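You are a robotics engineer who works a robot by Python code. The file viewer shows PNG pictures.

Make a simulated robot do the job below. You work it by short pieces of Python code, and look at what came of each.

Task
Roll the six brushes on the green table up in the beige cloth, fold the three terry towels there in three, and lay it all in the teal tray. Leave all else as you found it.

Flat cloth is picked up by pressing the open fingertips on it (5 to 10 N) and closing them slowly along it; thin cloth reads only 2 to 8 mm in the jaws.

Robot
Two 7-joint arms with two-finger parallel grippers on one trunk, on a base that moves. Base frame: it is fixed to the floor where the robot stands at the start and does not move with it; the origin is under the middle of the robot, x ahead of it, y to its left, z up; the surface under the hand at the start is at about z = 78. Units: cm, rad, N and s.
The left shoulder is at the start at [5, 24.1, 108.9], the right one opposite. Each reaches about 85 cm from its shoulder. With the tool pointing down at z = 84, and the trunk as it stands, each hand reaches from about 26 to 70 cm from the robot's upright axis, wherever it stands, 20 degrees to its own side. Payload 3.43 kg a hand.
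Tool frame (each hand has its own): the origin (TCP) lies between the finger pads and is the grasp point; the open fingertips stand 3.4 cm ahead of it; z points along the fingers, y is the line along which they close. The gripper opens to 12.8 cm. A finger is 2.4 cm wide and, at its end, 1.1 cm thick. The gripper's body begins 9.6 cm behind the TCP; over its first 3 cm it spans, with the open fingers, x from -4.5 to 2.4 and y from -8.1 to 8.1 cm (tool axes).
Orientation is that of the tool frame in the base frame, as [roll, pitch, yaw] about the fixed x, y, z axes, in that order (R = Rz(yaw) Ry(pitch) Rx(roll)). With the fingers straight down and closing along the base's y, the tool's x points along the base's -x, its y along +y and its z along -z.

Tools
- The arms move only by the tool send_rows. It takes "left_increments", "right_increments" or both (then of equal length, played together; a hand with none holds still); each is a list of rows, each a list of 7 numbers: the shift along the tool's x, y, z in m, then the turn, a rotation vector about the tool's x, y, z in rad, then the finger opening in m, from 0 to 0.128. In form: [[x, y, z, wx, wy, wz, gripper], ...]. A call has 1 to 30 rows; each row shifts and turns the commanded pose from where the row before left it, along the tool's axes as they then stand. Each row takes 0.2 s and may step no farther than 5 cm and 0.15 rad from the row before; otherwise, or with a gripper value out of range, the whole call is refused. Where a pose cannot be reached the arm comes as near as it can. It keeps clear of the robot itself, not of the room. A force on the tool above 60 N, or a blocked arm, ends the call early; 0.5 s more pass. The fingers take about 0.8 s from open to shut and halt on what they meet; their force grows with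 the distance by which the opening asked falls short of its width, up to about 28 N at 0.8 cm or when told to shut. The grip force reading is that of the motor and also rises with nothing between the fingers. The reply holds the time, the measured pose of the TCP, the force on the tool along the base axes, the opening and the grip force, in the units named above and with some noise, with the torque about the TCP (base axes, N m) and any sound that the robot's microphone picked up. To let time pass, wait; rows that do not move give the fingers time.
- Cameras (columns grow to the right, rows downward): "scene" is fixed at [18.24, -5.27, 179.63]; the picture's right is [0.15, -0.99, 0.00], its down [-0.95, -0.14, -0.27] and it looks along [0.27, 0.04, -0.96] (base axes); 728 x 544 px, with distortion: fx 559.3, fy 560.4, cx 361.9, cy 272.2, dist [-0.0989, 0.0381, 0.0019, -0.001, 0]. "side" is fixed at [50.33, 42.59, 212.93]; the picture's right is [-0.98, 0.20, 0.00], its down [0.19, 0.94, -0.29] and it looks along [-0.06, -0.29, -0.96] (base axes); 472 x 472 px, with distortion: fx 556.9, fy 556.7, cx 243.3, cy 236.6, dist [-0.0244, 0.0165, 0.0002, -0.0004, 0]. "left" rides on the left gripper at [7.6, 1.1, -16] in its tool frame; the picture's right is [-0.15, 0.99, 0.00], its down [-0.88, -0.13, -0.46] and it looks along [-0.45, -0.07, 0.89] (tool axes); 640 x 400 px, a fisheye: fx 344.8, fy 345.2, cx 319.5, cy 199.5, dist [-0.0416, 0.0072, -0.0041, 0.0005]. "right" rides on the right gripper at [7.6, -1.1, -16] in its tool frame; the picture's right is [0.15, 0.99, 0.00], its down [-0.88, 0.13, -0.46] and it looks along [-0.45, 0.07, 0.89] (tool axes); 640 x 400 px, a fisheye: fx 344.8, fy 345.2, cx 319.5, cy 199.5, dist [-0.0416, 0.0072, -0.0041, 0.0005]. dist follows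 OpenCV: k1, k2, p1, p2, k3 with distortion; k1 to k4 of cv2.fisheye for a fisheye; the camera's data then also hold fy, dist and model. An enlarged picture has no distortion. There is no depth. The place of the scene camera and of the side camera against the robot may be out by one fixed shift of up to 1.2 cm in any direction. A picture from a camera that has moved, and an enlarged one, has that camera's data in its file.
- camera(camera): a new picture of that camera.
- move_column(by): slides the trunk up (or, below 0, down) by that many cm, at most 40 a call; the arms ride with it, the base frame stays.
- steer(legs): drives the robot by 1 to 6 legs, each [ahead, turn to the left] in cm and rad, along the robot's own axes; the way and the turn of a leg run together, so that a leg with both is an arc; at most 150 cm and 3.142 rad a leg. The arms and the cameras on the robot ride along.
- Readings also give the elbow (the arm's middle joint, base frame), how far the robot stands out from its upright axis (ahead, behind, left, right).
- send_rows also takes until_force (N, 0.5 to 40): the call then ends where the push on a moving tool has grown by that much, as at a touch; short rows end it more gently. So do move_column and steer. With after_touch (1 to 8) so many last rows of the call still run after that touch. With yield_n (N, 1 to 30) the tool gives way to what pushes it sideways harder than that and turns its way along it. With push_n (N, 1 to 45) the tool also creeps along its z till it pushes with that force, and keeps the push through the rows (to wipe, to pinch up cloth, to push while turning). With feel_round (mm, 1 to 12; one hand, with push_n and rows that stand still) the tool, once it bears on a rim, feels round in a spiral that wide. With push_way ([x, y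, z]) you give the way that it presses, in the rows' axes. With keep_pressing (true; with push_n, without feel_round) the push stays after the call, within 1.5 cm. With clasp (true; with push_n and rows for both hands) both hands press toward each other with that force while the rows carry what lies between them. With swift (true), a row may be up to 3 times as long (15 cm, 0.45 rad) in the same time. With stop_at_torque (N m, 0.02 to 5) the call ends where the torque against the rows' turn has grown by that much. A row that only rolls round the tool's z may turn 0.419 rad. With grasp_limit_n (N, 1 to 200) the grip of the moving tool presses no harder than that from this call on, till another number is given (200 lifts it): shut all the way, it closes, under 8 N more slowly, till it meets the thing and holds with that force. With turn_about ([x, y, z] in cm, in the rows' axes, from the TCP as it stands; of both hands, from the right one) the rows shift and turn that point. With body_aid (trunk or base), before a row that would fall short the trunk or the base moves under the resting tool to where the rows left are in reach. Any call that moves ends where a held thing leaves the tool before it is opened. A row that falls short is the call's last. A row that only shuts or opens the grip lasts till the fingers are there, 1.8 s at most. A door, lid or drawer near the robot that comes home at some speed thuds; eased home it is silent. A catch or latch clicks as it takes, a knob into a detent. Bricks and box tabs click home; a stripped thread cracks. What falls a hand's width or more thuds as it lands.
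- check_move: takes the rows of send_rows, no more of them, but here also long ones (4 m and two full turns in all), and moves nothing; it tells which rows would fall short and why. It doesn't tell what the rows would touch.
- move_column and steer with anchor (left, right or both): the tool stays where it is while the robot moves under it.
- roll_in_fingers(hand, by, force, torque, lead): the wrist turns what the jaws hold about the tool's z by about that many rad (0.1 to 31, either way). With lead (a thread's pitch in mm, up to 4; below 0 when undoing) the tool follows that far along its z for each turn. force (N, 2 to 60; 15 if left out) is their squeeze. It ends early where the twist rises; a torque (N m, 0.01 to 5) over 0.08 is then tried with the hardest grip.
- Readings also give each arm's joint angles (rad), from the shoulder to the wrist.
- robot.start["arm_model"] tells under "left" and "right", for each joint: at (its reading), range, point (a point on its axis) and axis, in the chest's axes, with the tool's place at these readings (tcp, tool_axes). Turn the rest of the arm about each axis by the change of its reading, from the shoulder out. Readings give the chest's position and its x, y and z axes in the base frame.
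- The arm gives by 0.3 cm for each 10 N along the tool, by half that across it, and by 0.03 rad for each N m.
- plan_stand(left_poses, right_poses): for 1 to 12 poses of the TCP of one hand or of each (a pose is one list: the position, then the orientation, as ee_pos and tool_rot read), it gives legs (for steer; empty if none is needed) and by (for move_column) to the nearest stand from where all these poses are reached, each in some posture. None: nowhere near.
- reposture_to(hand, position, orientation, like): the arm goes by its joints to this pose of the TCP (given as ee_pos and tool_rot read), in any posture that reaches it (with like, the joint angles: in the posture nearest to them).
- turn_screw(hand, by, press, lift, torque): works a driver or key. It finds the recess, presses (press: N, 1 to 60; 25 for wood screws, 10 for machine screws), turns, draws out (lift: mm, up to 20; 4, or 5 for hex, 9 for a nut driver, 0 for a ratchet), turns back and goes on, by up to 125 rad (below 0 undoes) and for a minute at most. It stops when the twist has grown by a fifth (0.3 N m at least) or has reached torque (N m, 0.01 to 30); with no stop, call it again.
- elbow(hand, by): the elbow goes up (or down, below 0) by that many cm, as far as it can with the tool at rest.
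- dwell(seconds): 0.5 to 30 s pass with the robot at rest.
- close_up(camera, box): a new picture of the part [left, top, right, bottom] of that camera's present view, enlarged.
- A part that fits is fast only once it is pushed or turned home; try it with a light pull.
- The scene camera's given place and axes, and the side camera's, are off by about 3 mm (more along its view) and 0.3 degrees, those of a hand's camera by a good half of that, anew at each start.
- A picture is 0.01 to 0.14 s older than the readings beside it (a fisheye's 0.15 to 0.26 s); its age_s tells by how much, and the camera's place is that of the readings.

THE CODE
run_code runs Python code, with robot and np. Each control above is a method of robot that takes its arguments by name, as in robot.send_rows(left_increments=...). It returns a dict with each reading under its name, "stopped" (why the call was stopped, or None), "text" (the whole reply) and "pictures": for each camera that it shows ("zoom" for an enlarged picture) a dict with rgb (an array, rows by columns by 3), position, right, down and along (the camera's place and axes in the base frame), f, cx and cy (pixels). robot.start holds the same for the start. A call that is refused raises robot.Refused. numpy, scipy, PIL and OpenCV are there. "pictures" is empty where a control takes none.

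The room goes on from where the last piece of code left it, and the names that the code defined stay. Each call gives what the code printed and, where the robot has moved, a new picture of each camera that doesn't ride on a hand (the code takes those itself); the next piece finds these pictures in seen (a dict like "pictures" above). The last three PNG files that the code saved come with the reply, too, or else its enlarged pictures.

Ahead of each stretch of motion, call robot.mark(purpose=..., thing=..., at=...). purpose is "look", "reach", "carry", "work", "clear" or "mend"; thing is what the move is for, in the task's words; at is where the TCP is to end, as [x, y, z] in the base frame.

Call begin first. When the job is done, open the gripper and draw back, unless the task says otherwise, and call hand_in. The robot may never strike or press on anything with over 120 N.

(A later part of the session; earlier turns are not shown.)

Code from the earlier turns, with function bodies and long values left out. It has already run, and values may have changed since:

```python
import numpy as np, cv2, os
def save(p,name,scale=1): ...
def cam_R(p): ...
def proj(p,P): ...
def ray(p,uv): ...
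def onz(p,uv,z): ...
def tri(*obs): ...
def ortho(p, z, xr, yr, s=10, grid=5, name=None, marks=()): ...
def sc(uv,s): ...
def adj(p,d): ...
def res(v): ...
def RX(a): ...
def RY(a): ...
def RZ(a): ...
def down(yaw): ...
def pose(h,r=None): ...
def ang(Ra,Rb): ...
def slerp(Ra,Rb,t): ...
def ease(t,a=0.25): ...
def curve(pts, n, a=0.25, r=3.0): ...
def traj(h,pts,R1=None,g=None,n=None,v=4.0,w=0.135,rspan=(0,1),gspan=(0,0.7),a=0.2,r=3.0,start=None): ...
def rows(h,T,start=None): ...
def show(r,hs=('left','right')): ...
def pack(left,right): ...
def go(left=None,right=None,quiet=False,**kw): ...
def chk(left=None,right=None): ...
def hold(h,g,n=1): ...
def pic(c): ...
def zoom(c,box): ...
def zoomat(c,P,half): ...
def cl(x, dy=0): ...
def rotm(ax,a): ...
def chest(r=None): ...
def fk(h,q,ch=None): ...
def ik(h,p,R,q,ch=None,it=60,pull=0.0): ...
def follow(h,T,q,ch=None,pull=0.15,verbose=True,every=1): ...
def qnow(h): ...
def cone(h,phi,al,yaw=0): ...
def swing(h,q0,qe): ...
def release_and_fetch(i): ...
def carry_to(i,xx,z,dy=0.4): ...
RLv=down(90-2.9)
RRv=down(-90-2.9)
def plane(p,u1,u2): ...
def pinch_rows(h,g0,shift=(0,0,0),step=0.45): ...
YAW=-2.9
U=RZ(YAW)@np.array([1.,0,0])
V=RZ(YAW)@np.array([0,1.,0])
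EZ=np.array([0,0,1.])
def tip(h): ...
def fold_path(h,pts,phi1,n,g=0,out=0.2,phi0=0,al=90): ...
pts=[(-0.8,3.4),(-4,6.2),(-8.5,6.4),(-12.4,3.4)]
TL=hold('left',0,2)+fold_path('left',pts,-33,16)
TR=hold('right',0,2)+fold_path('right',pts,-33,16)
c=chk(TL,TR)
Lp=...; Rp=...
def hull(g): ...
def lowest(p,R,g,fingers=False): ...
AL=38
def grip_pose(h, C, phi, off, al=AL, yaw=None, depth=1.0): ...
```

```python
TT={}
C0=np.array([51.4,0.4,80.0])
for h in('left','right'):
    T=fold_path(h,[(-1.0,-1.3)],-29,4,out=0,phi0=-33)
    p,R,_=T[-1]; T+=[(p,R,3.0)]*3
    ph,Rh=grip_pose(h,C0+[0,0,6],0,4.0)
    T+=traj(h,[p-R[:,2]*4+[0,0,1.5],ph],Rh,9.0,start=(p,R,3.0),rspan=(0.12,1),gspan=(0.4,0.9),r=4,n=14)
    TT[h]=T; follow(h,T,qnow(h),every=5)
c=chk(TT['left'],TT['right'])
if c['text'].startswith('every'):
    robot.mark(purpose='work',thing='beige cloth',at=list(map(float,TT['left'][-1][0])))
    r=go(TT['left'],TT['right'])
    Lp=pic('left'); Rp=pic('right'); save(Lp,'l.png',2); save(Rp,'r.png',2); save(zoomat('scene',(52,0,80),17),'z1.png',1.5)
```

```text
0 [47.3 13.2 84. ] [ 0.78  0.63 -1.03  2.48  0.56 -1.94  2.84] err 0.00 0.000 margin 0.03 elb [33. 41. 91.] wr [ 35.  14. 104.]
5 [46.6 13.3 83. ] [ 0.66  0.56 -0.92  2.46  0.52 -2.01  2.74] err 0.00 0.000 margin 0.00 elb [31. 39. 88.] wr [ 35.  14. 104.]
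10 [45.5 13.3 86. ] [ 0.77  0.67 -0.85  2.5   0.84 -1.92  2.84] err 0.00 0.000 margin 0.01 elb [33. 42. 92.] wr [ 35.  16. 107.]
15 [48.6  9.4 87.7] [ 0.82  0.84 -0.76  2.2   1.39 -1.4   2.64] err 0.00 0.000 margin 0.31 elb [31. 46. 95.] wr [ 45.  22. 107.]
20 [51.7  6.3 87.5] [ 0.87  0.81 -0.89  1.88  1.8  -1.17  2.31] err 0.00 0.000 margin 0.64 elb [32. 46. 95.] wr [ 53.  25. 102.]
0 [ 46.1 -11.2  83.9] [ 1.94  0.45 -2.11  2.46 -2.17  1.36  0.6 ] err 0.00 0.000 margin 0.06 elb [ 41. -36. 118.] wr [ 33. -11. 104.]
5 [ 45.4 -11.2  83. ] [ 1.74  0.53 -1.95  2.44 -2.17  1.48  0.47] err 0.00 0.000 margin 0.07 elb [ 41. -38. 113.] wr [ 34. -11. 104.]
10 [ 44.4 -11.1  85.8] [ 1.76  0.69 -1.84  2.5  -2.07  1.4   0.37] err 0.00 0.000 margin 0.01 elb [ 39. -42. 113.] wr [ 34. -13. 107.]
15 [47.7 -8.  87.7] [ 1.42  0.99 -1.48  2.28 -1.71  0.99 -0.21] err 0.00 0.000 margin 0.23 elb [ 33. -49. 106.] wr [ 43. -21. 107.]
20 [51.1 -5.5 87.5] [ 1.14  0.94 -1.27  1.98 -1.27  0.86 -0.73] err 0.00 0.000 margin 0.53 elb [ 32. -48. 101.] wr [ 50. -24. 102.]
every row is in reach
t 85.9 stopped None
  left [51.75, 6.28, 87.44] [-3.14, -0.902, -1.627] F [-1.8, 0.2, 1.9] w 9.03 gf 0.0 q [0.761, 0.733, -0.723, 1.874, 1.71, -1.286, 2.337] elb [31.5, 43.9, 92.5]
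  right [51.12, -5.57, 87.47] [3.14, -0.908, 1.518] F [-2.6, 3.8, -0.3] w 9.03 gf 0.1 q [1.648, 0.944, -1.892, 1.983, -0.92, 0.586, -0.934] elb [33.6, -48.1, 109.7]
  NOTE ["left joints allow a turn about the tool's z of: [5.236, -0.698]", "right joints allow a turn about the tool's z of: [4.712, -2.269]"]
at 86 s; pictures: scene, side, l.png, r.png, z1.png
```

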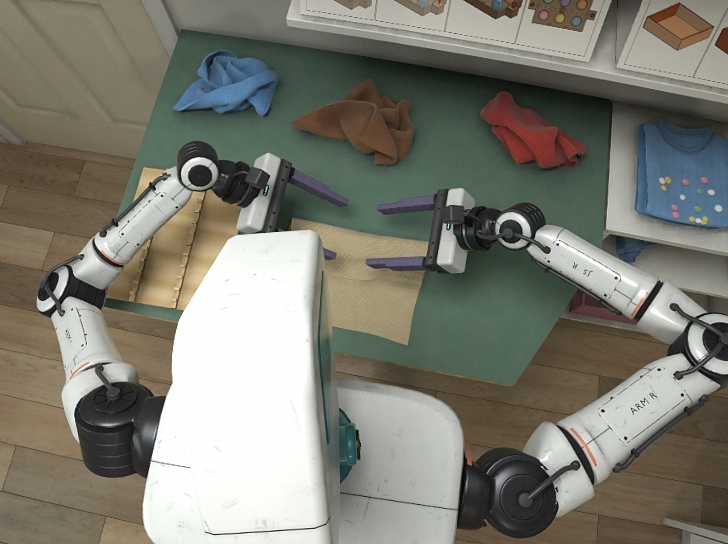

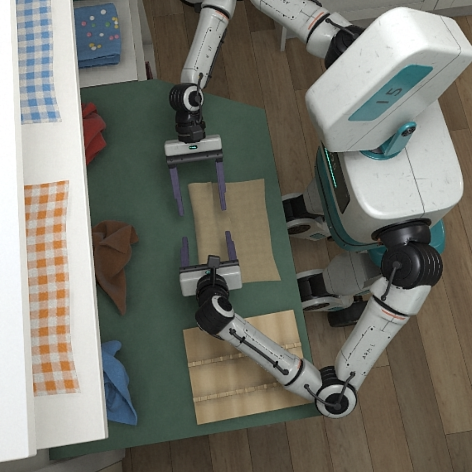

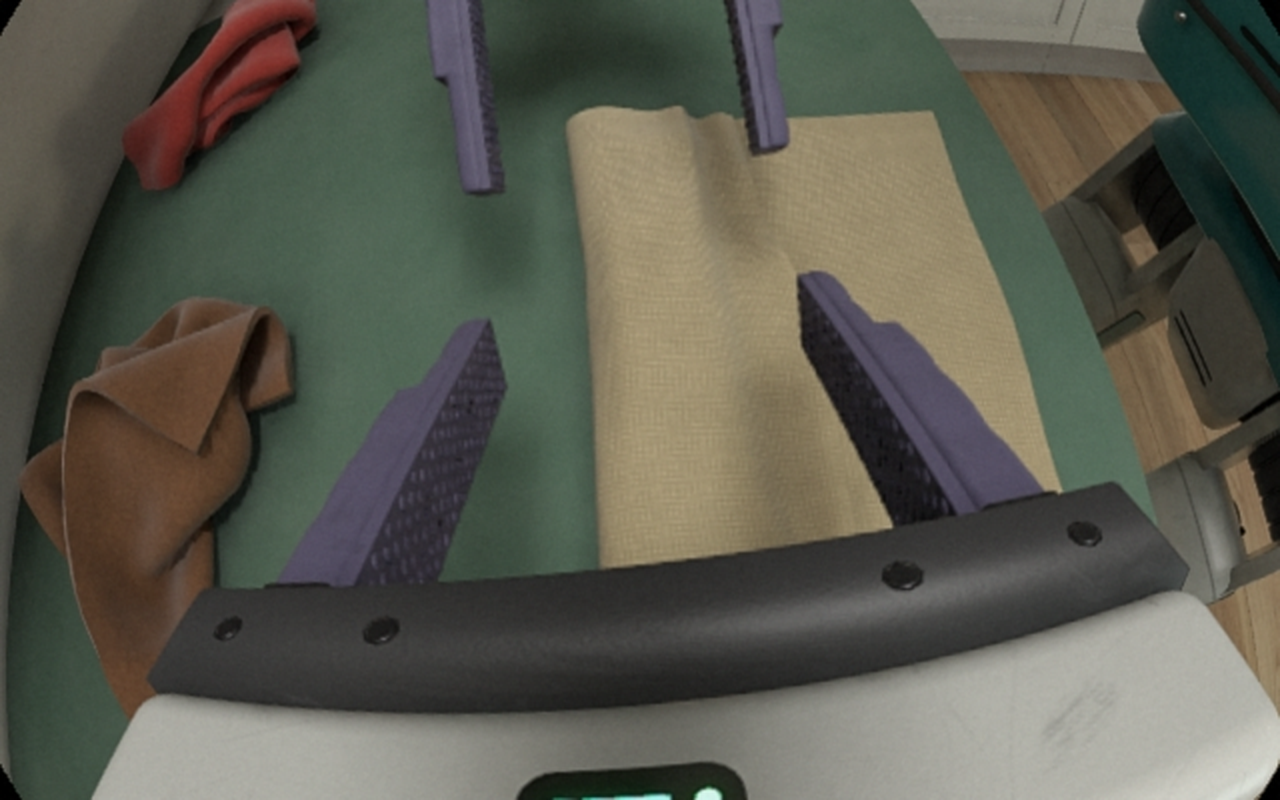

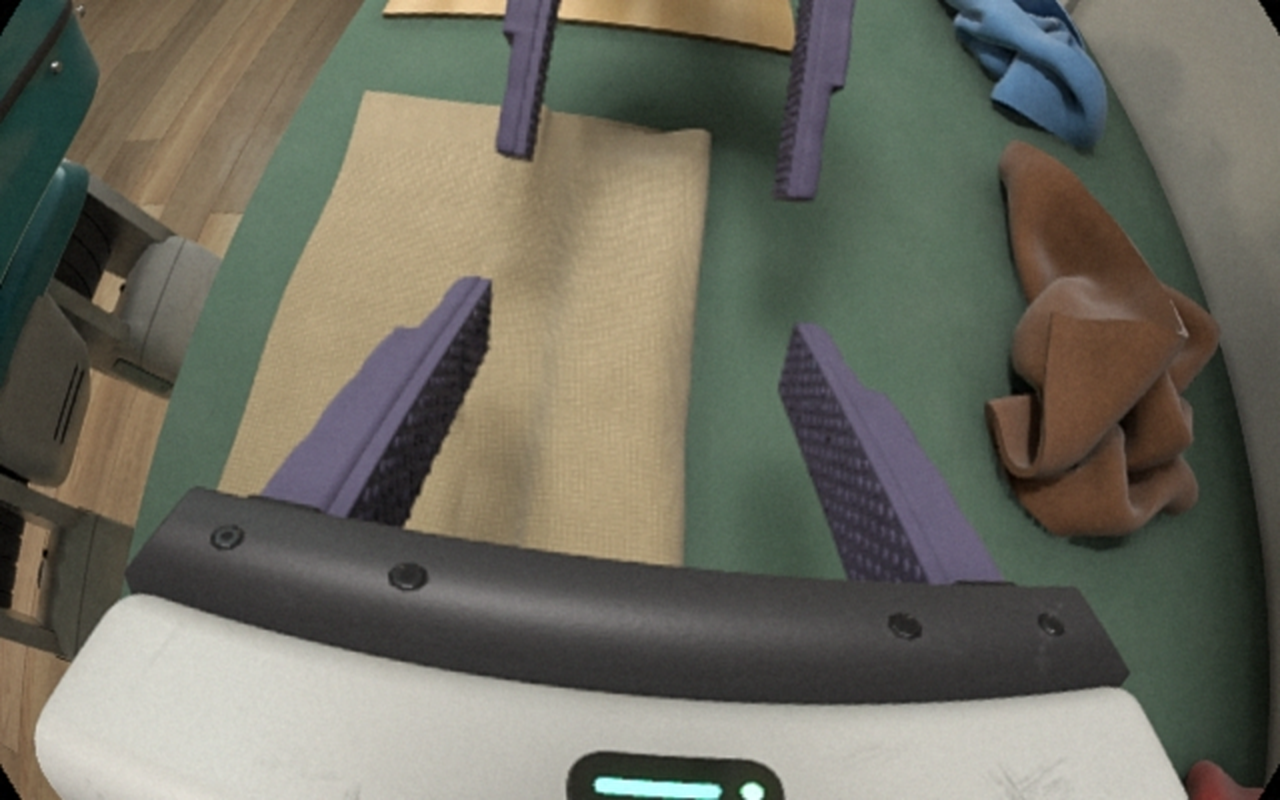

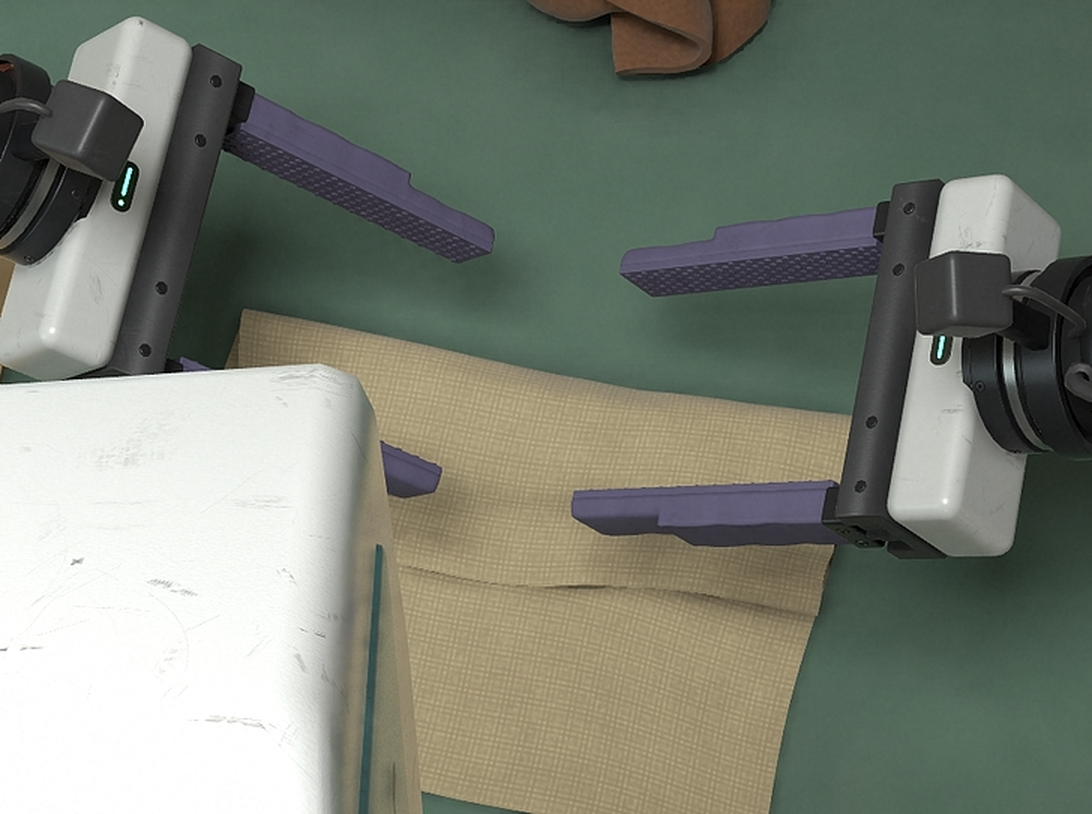

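```python
Zs=zoomat('scene',(52,0,80),17); Zd=zoomat('side',(50,0,80),18)
a=ortho(Zs,79.2,(32,60),(-16,17),s=20,grid=2); b=ortho(Zd,79.2,(32,60),(-16,17),s=20,grid=2)
c_=ortho(Lp,79.2,(32,60),(-16,17),s=20,grid=2); d=ortho(Rp,79.2,(32,60),(-16,17),s=20,grid=2)
save(np.vstack([np.hstack([a,b]),np.hstack([c_,d])]),'o1.png')
def stroke1(h,C,g,f1=-160,off=3.0,zt=102,xt=None,df=7.5):
    T=[]; n=int(np.ceil(abs(f1)/df)); 
    for f in np.linspace(0,f1,n+1)[1:]:
        t=np.clip((-f-25)/(-f1-25),0,1); c=np.array(C,float)+U*(-1.5*min(1,-f/45))+EZ*(0.5*min(1,-f/25)+(zt-C[2]-0.5)*t)
        if xt is not None: c=c+U*(xt-C[0]+1.5)*t
        T.append((*grip_pose(h,c,f,off),g))
    return T
TT={h:[(*grip_pose(h,(51.8,0.4,80),0,3.0),3)]+stroke1(h,(51.8,0.4,80),3,xt=53) for h in('left','right')}
c=chk(TT['left'],TT['right'])
for h in TT: follow(h,TT[h],qnow(h),every=3)
```

```text
every row is in reach
0 [52.   5.3 81.5] [ 0.68  0.71 -0.8   1.8   1.66 -1.19  2.22] err 0.00 0.000 margin 0.71 elb [31. 43. 91.] wr [53. 24. 96.]
3 [50.8  5.3 81.8] [ 0.51  0.82 -0.75  2.05  1.44 -0.92  2.09] err 0.00 0.000 margin 0.46 elb [26. 46. 90.] wr [46. 24. 95.]
6 [49.9  5.4 84.5] [ 0.29  0.85 -0.62  2.24  1.18 -0.74  1.95] err 0.00 0.000 margin 0.27 elb [22. 47. 89.] wr [41. 24. 95.]
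9 [50.   5.4 87.6] [ 0.09  0.82 -0.51  2.31  1.04 -0.54  1.66] err 0.00 0.000 margin 0.20 elb [18. 46. 87.] wr [38. 25. 94.]
12 [50.3  5.4 90.5] [ 0.07  0.88 -0.59  2.29  1.08 -0.18  1.28] err 0.00 0.000 margin 0.22 elb [17. 47. 88.] wr [37. 25. 91.]
15 [50.8  5.3 93.4] [ 0.37  1.01 -0.98  2.19  0.98  0.29  1.15] err 0.00 0.000 margin 0.32 elb [21. 49. 92.] wr [38. 25. 89.]
18 [51.5  5.3 96.4] [ 0.5   0.95 -1.08  2.05  0.7   0.56  1.16] err 0.00 0.000 margin 0.47 elb [24. 48. 92.] wr [42. 24. 87.]
21 [52.4  5.3 99.5] [ 0.6   0.85 -1.09  1.87  0.46  0.79  1.13] err 0.00 0.000 margin 0.65 elb [27. 46. 91.] wr [47. 24. 87.]
22 [ 52.7   5.2 100.6] [ 0.64  0.82 -1.08  1.8   0.39  0.86  1.11] err 0.00 0.000 margin 0.71 elb [28. 46. 91.] wr [49. 24. 87.]
0 [51.6 -4.5 81.5] [ 1.4   0.89 -1.77  1.9  -1.05  0.56 -0.96] err 0.00 0.000 margin 0.62 elb [ 35. -47. 105.] wr [ 51. -23.  96.]
3 [50.3 -4.4 81.8] [ 1.16  1.   -1.58  2.14 -1.83  0.43 -0.62] err 0.00 0.000 margin 0.38 elb [ 31. -49. 101.] wr [ 44. -23.  95.]
6 [49.5 -4.4 84.5] [ 0.59  1.   -1.04  2.31 -2.39  0.54 -0.62] err 0.00 0.000 margin 0.20 elb [ 25. -49.  94.] wr [ 38. -22.  95.]
9 [49.5 -4.4 87.6] [-0.    0.68 -0.47  2.38 -2.41  0.63 -1.3 ] err 0.00 0.000 margin 0.13 elb [ 16. -43.  84.] wr [ 35. -22.  94.]
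12 [49.8 -4.4 90.5] [-0.16  0.53 -0.36  2.36 -2.23  0.45 -1.96] err 0.00 0.000 margin 0.16 elb [ 11. -39.  82.] wr [ 34. -22.  91.]
15 [50.3 -4.4 93.4] [ 0.04  0.79 -0.66  2.26 -2.1  -0.07 -2.25] err 0.00 0.000 margin 0.25 elb [ 16. -45.  86.] wr [ 36. -22.  89.]
18 [51.1 -4.5 96.4] [ 0.42  0.91 -1.05  2.12 -2.23 -0.5  -2.3 ] err 0.00 0.000 margin 0.40 elb [ 23. -48.  91.] wr [ 39. -22.  87.]
21 [51.9 -4.5 99.5] [ 0.74  0.9  -1.32  1.95 -2.35 -0.79 -2.38] err 0.00 0.000 margin 0.51 elb [ 28. -47.  94.] wr [ 44. -23.  87.]
22 [ 52.2  -4.5 100.6] [ 0.83  0.88 -1.39  1.89 -2.38 -0.87 -2.41] err 0.00 0.000 margin 0.48 elb [ 30. -47.  95.] wr [ 46. -23.  87.]
at 86 s; pictures: scene, side, o1.png
```

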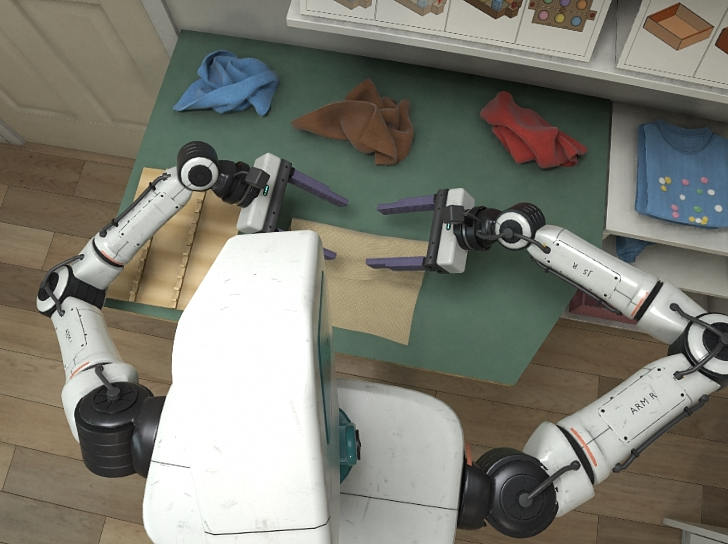

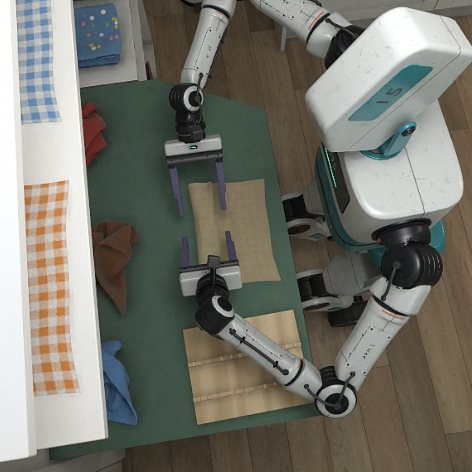

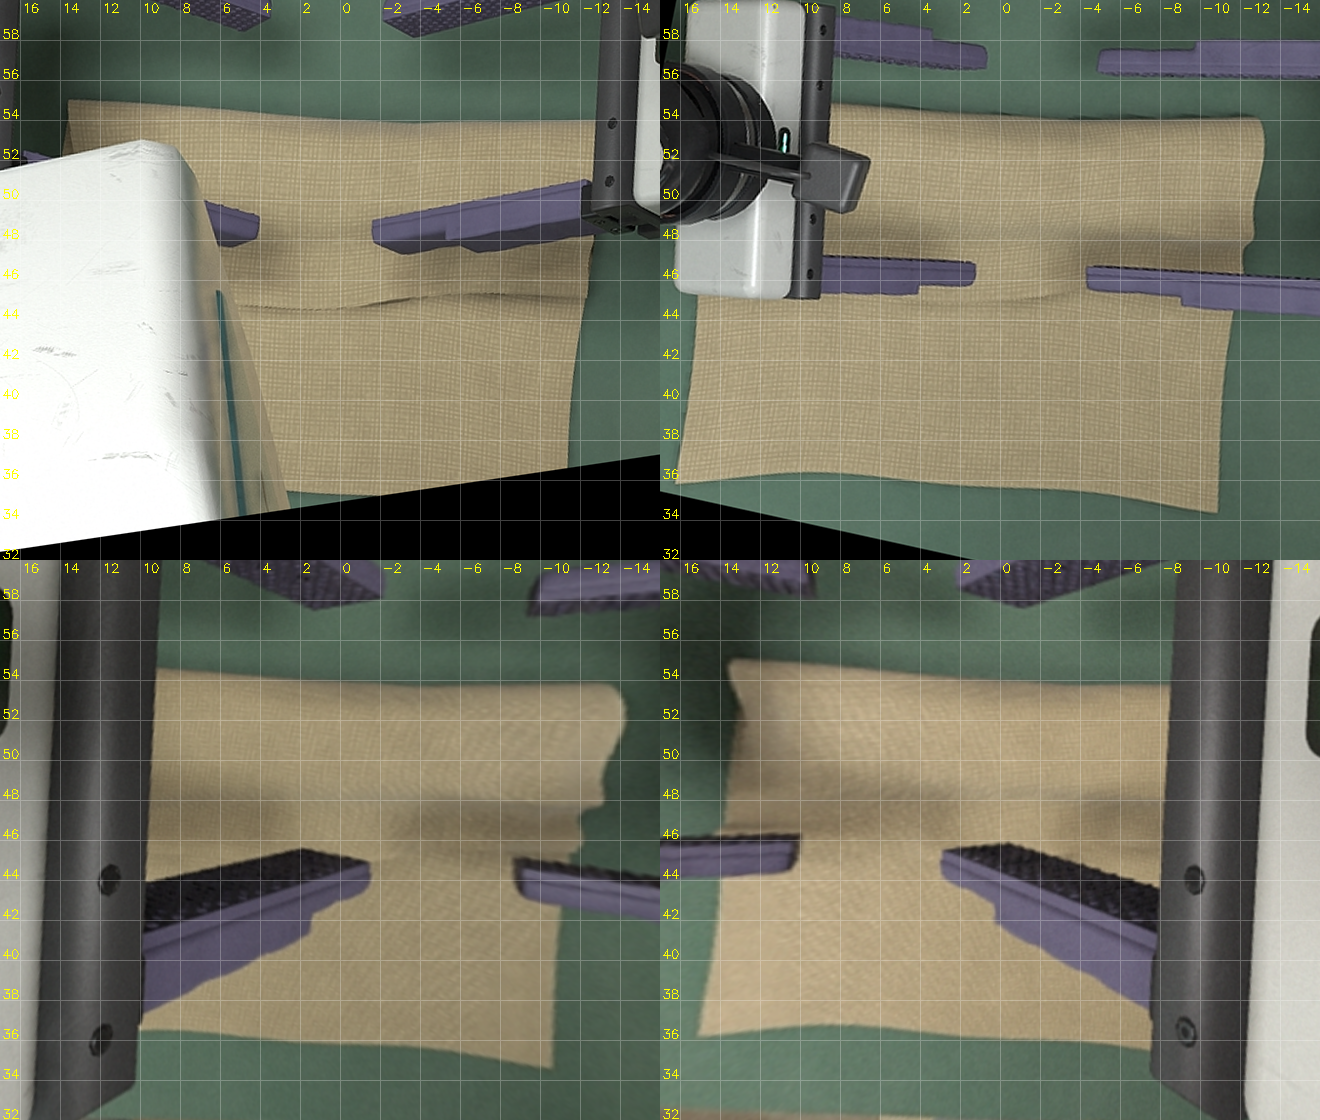

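```python
TT={}; TS={}
for h in('left','right'):
    p,R=grip_pose(h,(51.05,0.4,80.05),0,3.2)
    TT[h]=traj(h,[p+[0,0,3],p],R,8.0,n=7,gspan=(0,0.3))
robot.mark(purpose='reach',thing='beige cloth with the brushes',at=list(map(float,TT['left'][-1][0])))
r=go(TT['left'],TT['right'],grasp_limit_n=14)
for h in('left','right'):
    TS[h]=[(*grip_pose(h,(51.05+1.1*t,0.4-0.055*t,80.05),0,3.2),8.0-4.6*t) for t in np.linspace(0,1,11)[1:]]
    TS[h]+=[TS[h][-1]]*2
robot.mark(purpose='work',thing='beige cloth with the brushes',at=list(map(float,TS['left'][-1][0])))
r=go(TS['left'],TS['right'])
Lp=pic('left'); Rp=pic('right'); save(Lp,'l.png',2); save(Rp,'r.png',2); save(zoomat('scene',(52,0,80),15),'z1.png',1.5)
```

```text
t 87.8 stopped None
  left [51.28, 5.49, 81.52] [-3.138, -0.911, -1.62] F [-0.7, -0.7, 1.8] w 8.08 gf 0.0 q [0.642, 0.714, -0.763, 1.834, 1.644, -1.192, 2.232] elb [29.7, 43.4, 90.3]
  right [50.71, -4.7, 81.58] [3.14, -0.909, 1.519] F [-1.3, 3.9, -0.9] w 8.01 gf 0.0 q [1.515, 0.89, -1.93, 1.932, -0.955, 0.478, -1.021] elb [34.8, -47.0, 107.1]
  NOTE ["left joints allow a turn about the tool's z of: [5.236, -0.698]", "right joints allow a turn about the tool's z of: [5.061, -2.094]"]
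t 90.3 stopped None
  left [52.42, 5.43, 81.53] [3.138, -0.908, -1.62] F [-3.3, -0.1, 3.4] w 3.92 gf 12.4 q [0.672, 0.688, -0.768, 1.78, 1.653, -1.215, 2.211] elb [30.5, 42.7, 90.4]
  right [51.88, -4.72, 81.53] [3.138, -0.902, 1.525] F [-0.2, 2.6, -0.7] w 4.58 gf 13.0 q [1.501, 0.869, -1.904, 1.881, -0.932, 0.515, -1.045] elb [35.3, -46.6, 106.8]
  NOTE ["left joints allow a turn about the tool's z of: [5.236, -0.698]", "right joints allow a turn about the tool's z of: [5.061, -2.094]"]
at 91 s; pictures: scene, side, l.png, r.png, z1.png
```

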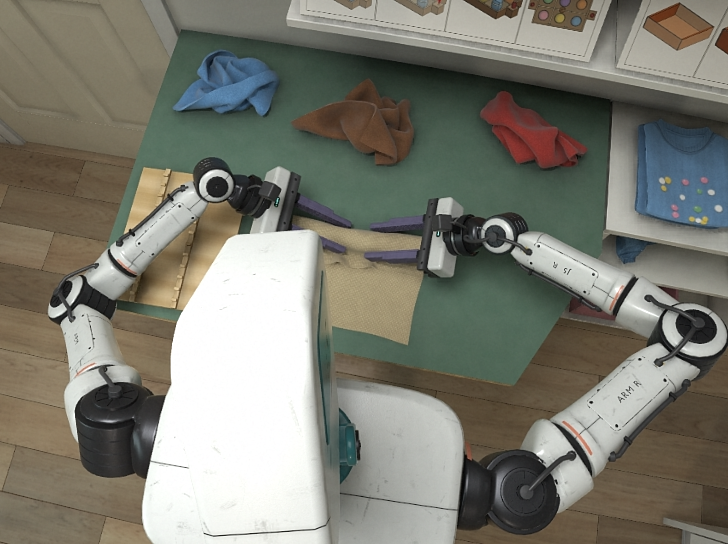

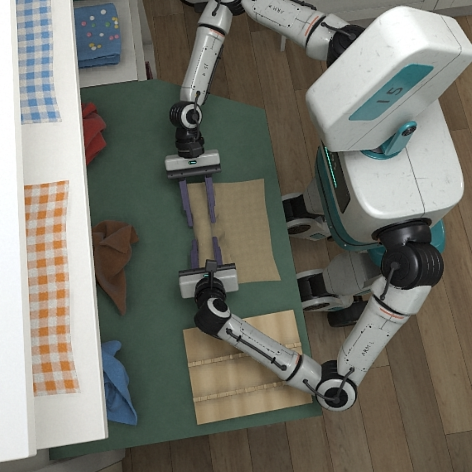

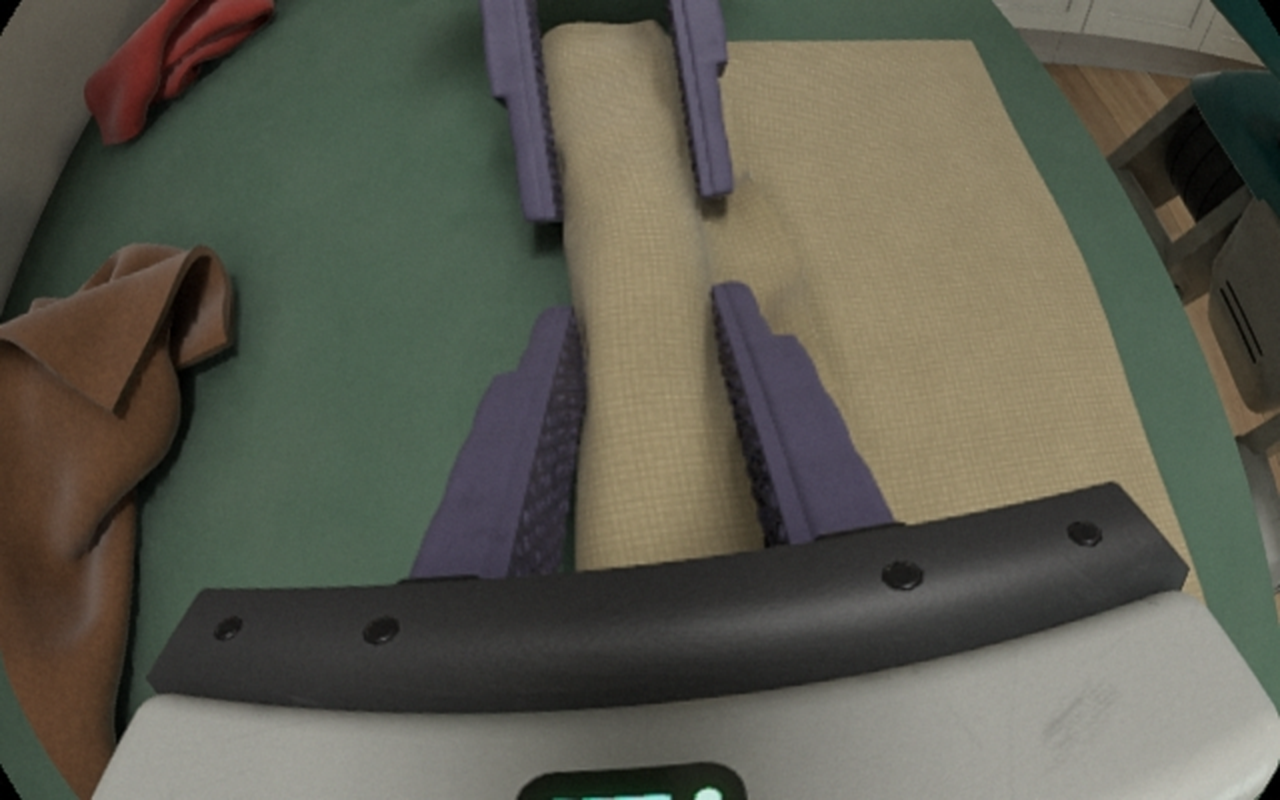

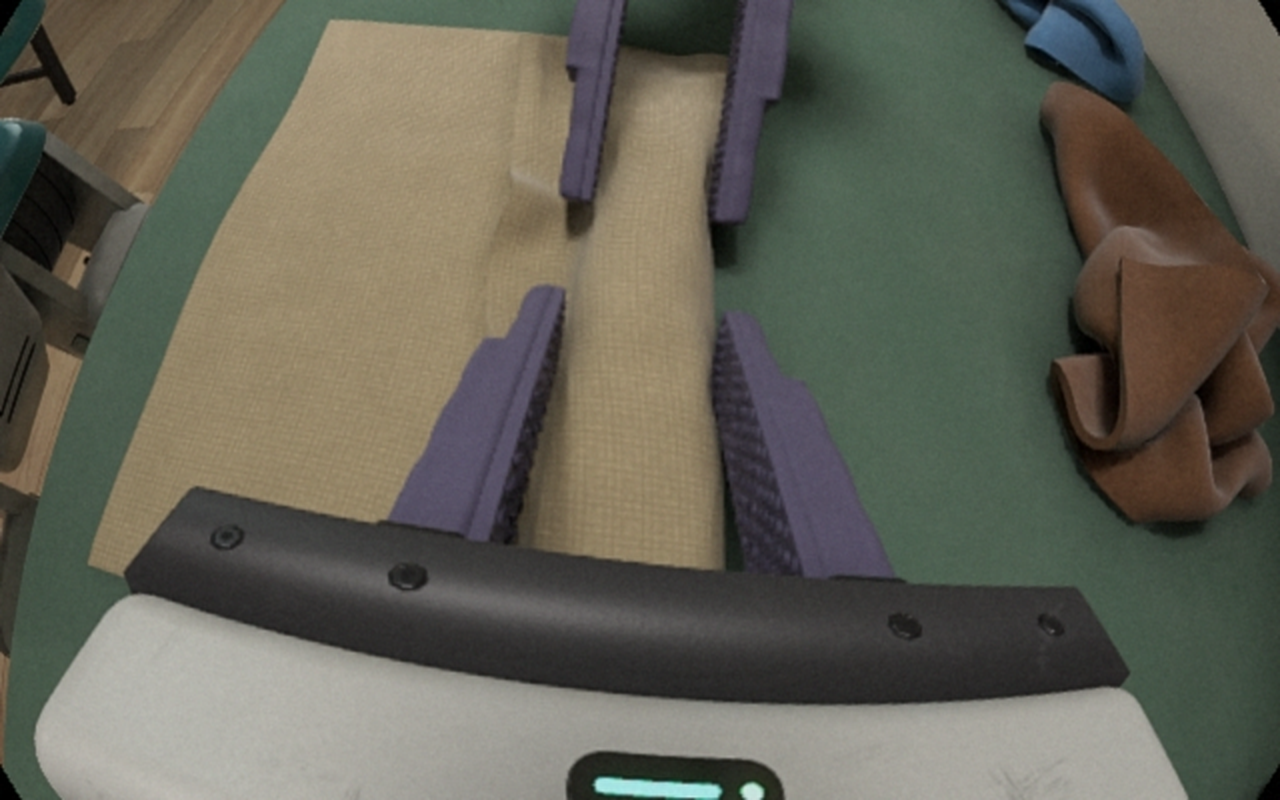

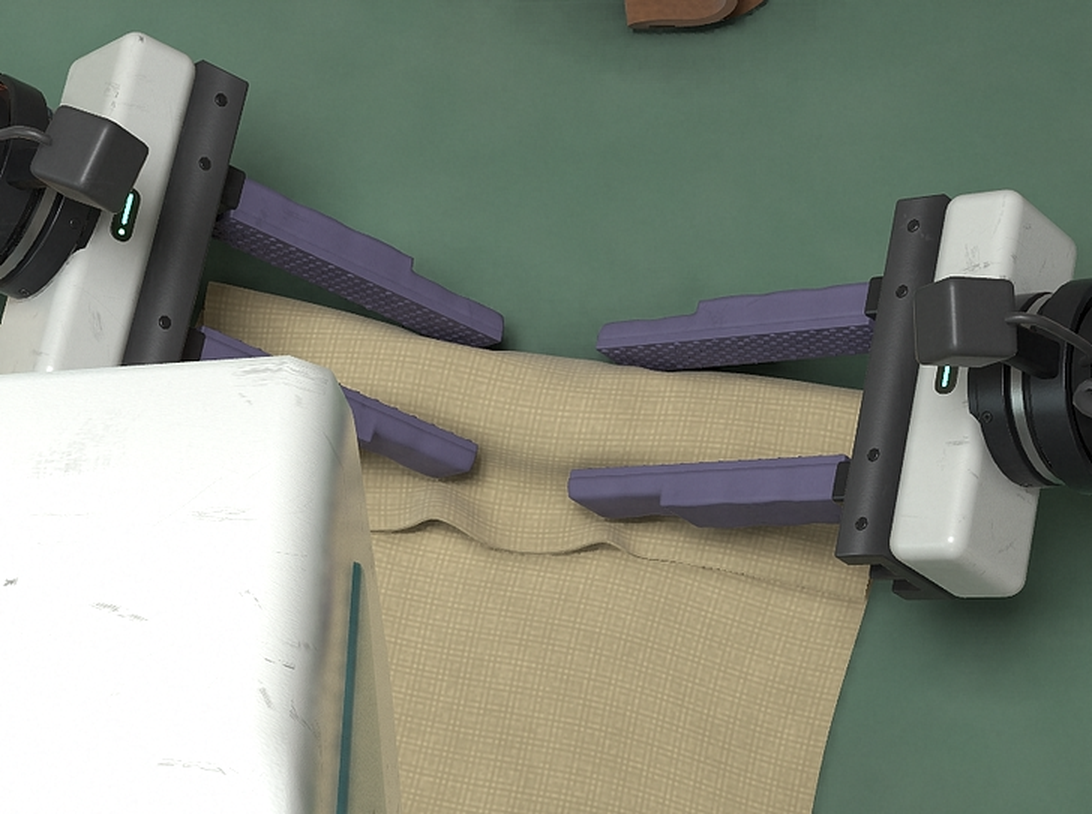

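```python
for h in('left','right'):
    TS[h]=[(*grip_pose(h,(52.15+0.15*t,0.345,80.05),0,3.2),g) for t,g in zip((0.3,0.6,1,1,1,1),(3.0,2.7,2.4,2.4,2.4,2.4))]
r=go(TS['left'],TS['right'],grasp_limit_n=24)
Lp=pic('left'); Rp=pic('right'); save(Lp,'l.png',2); save(Rp,'r.png',2); save(zoomat('side',(52,0,80),15),'z1.png',2)
```

```text
t 92.4 stopped None
  left [52.57, 5.42, 81.55] [3.138, -0.908, -1.616] F [-1.5, -0.3, 4.8] w 3.85 gf 20.7 q [0.675, 0.684, -0.77, 1.775, 1.651, -1.216, 2.215] elb [30.6, 42.6, 90.4]
  right [52.02, -4.76, 81.52] [-3.142, -0.911, 1.524] F [-1.5, 5.9, -1.9] w 4.55 gf 21.2 q [1.487, 0.871, -1.89, 1.871, -0.916, 0.524, -1.068] elb [35.2, -46.6, 106.5]
  NOTE ["left joints allow a turn about the tool's z of: [5.236, -0.698]", "right joints allow a turn about the tool's z of: [5.061, -2.094]"]
at 94 s; pictures: scene, side, l.png, r.png, z1.png
```

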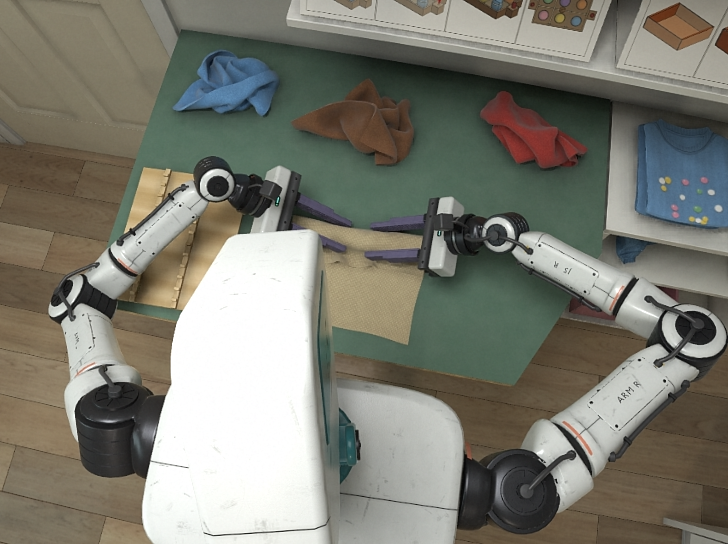

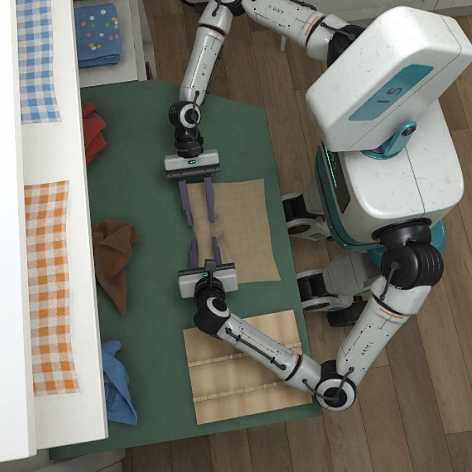

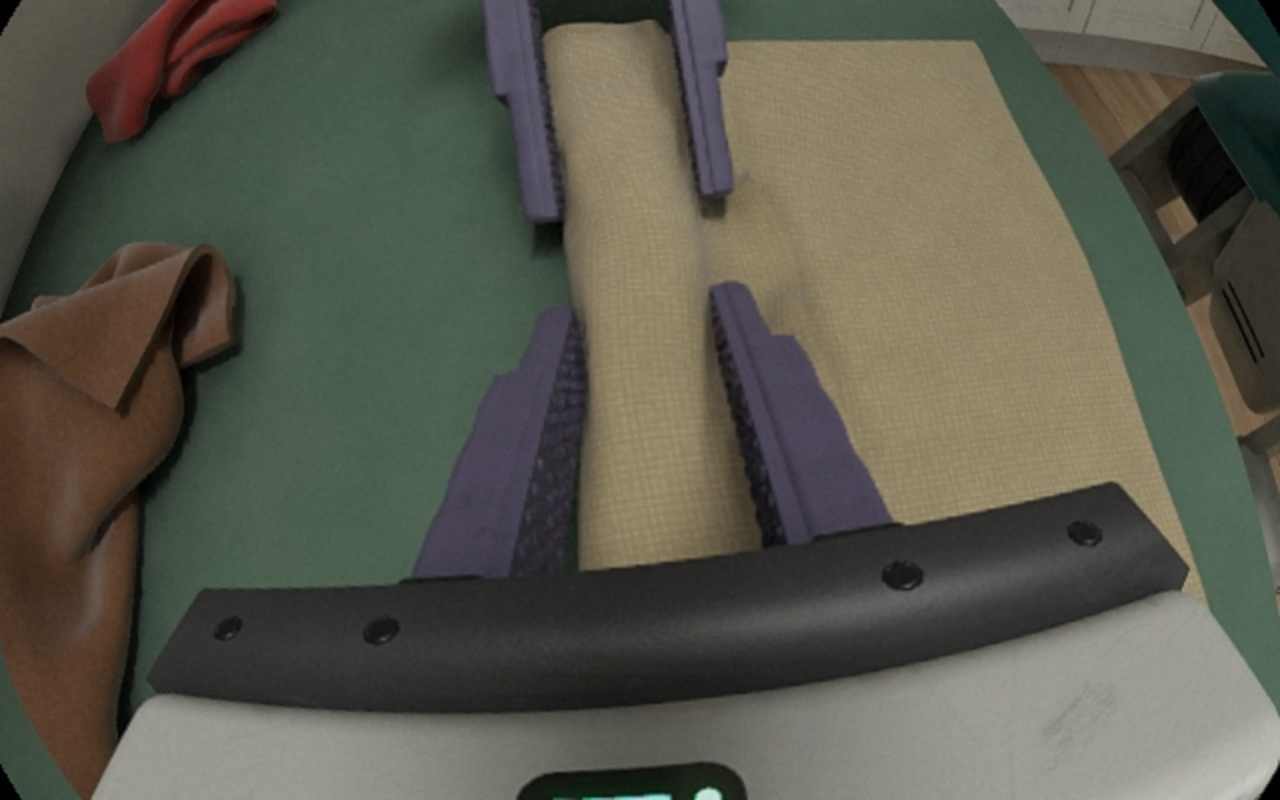

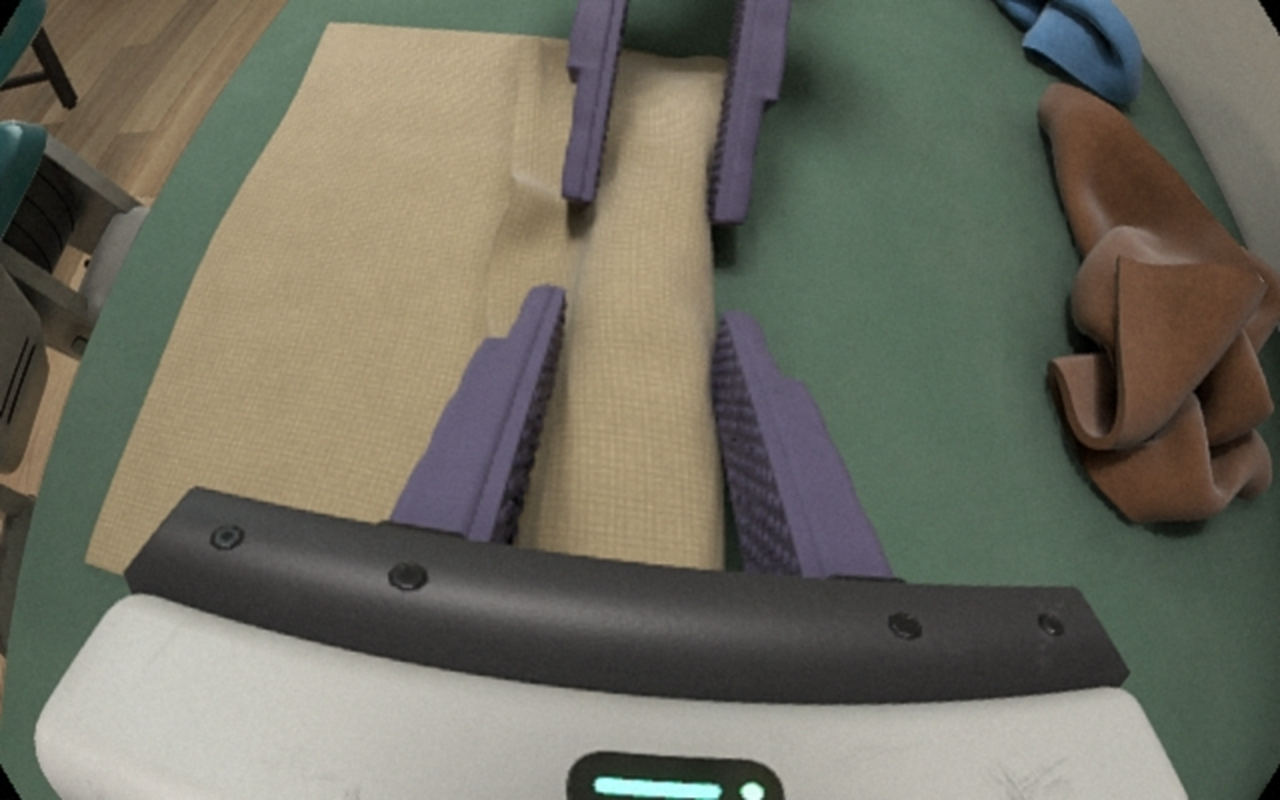

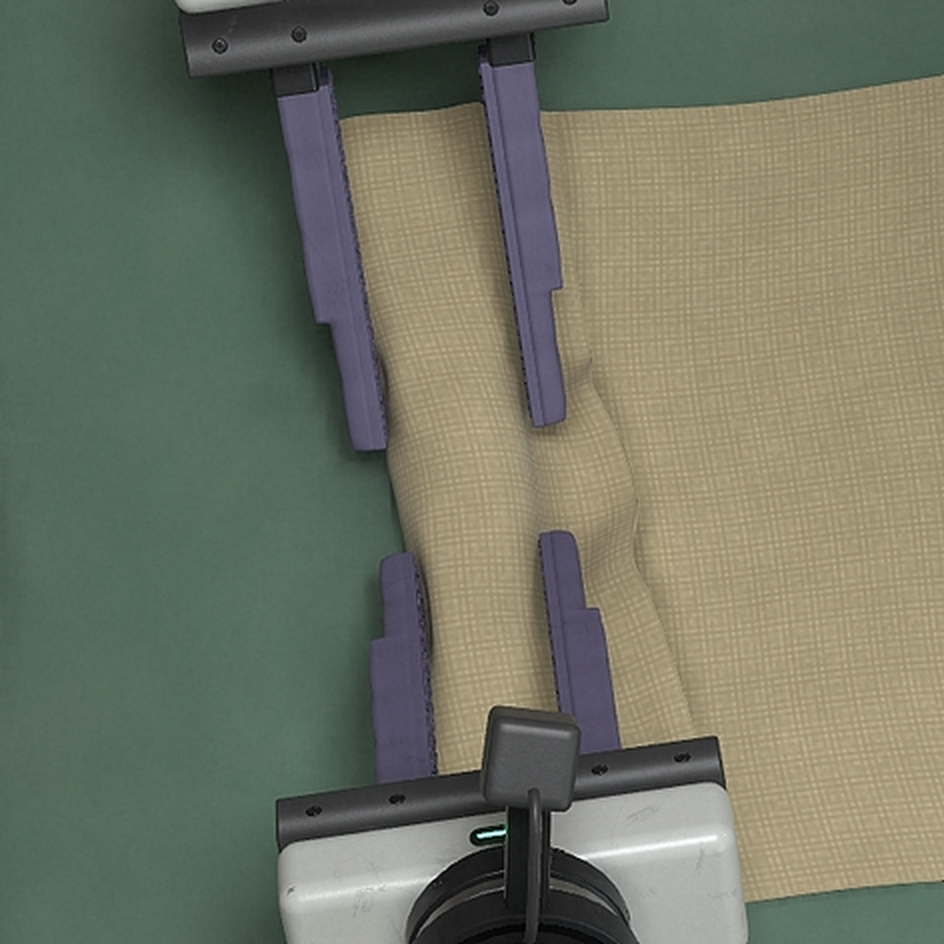

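```python
C1=np.array([52.3,0.345,80.05])
def need(f,g=4.6):
    return max(-lowest(*grip_pose(h,(0,0,0),f,3.2),g,True) for h in('left','right'))
def Cz(f):
    m=0.4+2.0*np.clip((-f-30)/60,0,1)
    return 78.05+need(f)+m
FS=np.linspace(0,-160,23)[1:]
ZS_=np.array([Cz(f) for f in FS]); ZS_=np.maximum(ZS_,np.interp(-FS,[0,45,160],[80.05,83,102.5]))
print(np.c_[FS,ZS_].round(1).T)
CS=[C1+U*0.7*(-f/160)+EZ*(z-C1[2]) for f,z in zip(FS,ZS_)]
S1={h:[(*grip_pose(h,c,f,3.2),2.4) for c,f in zip(CS,FS)] for h in('left','right')}
c=chk(S1['left'],S1['right'])
if c['text'].startswith('every'):
    robot.mark(purpose='work',thing='beige cloth with the brushes',at=list(map(float,S1['left'][-1][0])))
    r=go(S1['left'][:13],S1['right'][:13])
    Lp=pic('left'); Rp=pic('right'); save(Lp,'l.png',2); save(Rp,'r.png',2); save(zoomat('side',(50,0,88),17),'z1.png',2)
```

```text
[[  -7.3  -14.5  -21.8  -29.1  -36.4  -43.6  -50.9  -58.2  -65.5  -72.7
   -80.   -87.3  -94.5 -101.8 -109.1 -116.4 -123.6 -130.9 -138.2 -145.5
  -152.7 -160. ]
 [  80.5   81.    81.5   82.    82.4   82.9   84.    85.2   86.5   87.7
    88.9   90.2   91.4   92.6   93.9   95.1   96.3   97.9   99.4  100.6
   101.7  102.5]]
every row is in reach
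t 100.2 stopped stopped in row 8 (left hand): the held thing left the tool; the commanded pose is now the measured one
  left [51.59, 5.47, 84.89] [-2.04, -0.518, -2.4] F [-0.9, 0.9, 2.1] w 2.42 gf 0.1 q [0.344, 0.894, -0.703, 2.21, 1.147, -0.599, 1.887] elb [22.3, 47.5, 90.1]
  right [51.12, -4.66, 84.95] [2.037, -0.522, 2.297] F [0.3, 5.7, -1.1] w 2.45 gf 0.1 q [1.881, 0.766, -2.553, 2.286, -0.77, -0.574, -1.861] elb [36.5, -44.8, 114.3]
  NOTE ["left joints allow a turn about the tool's z of: [6.283, -1.571]", "right joints allow a turn about the tool's z of: [6.283, -1.047]", 'stopped in row 8 (left hand): the held thing left the tool; the commanded pose is now the measured one']
at 100 s; pictures: scene, side, l.png, r.png, z1.png
```

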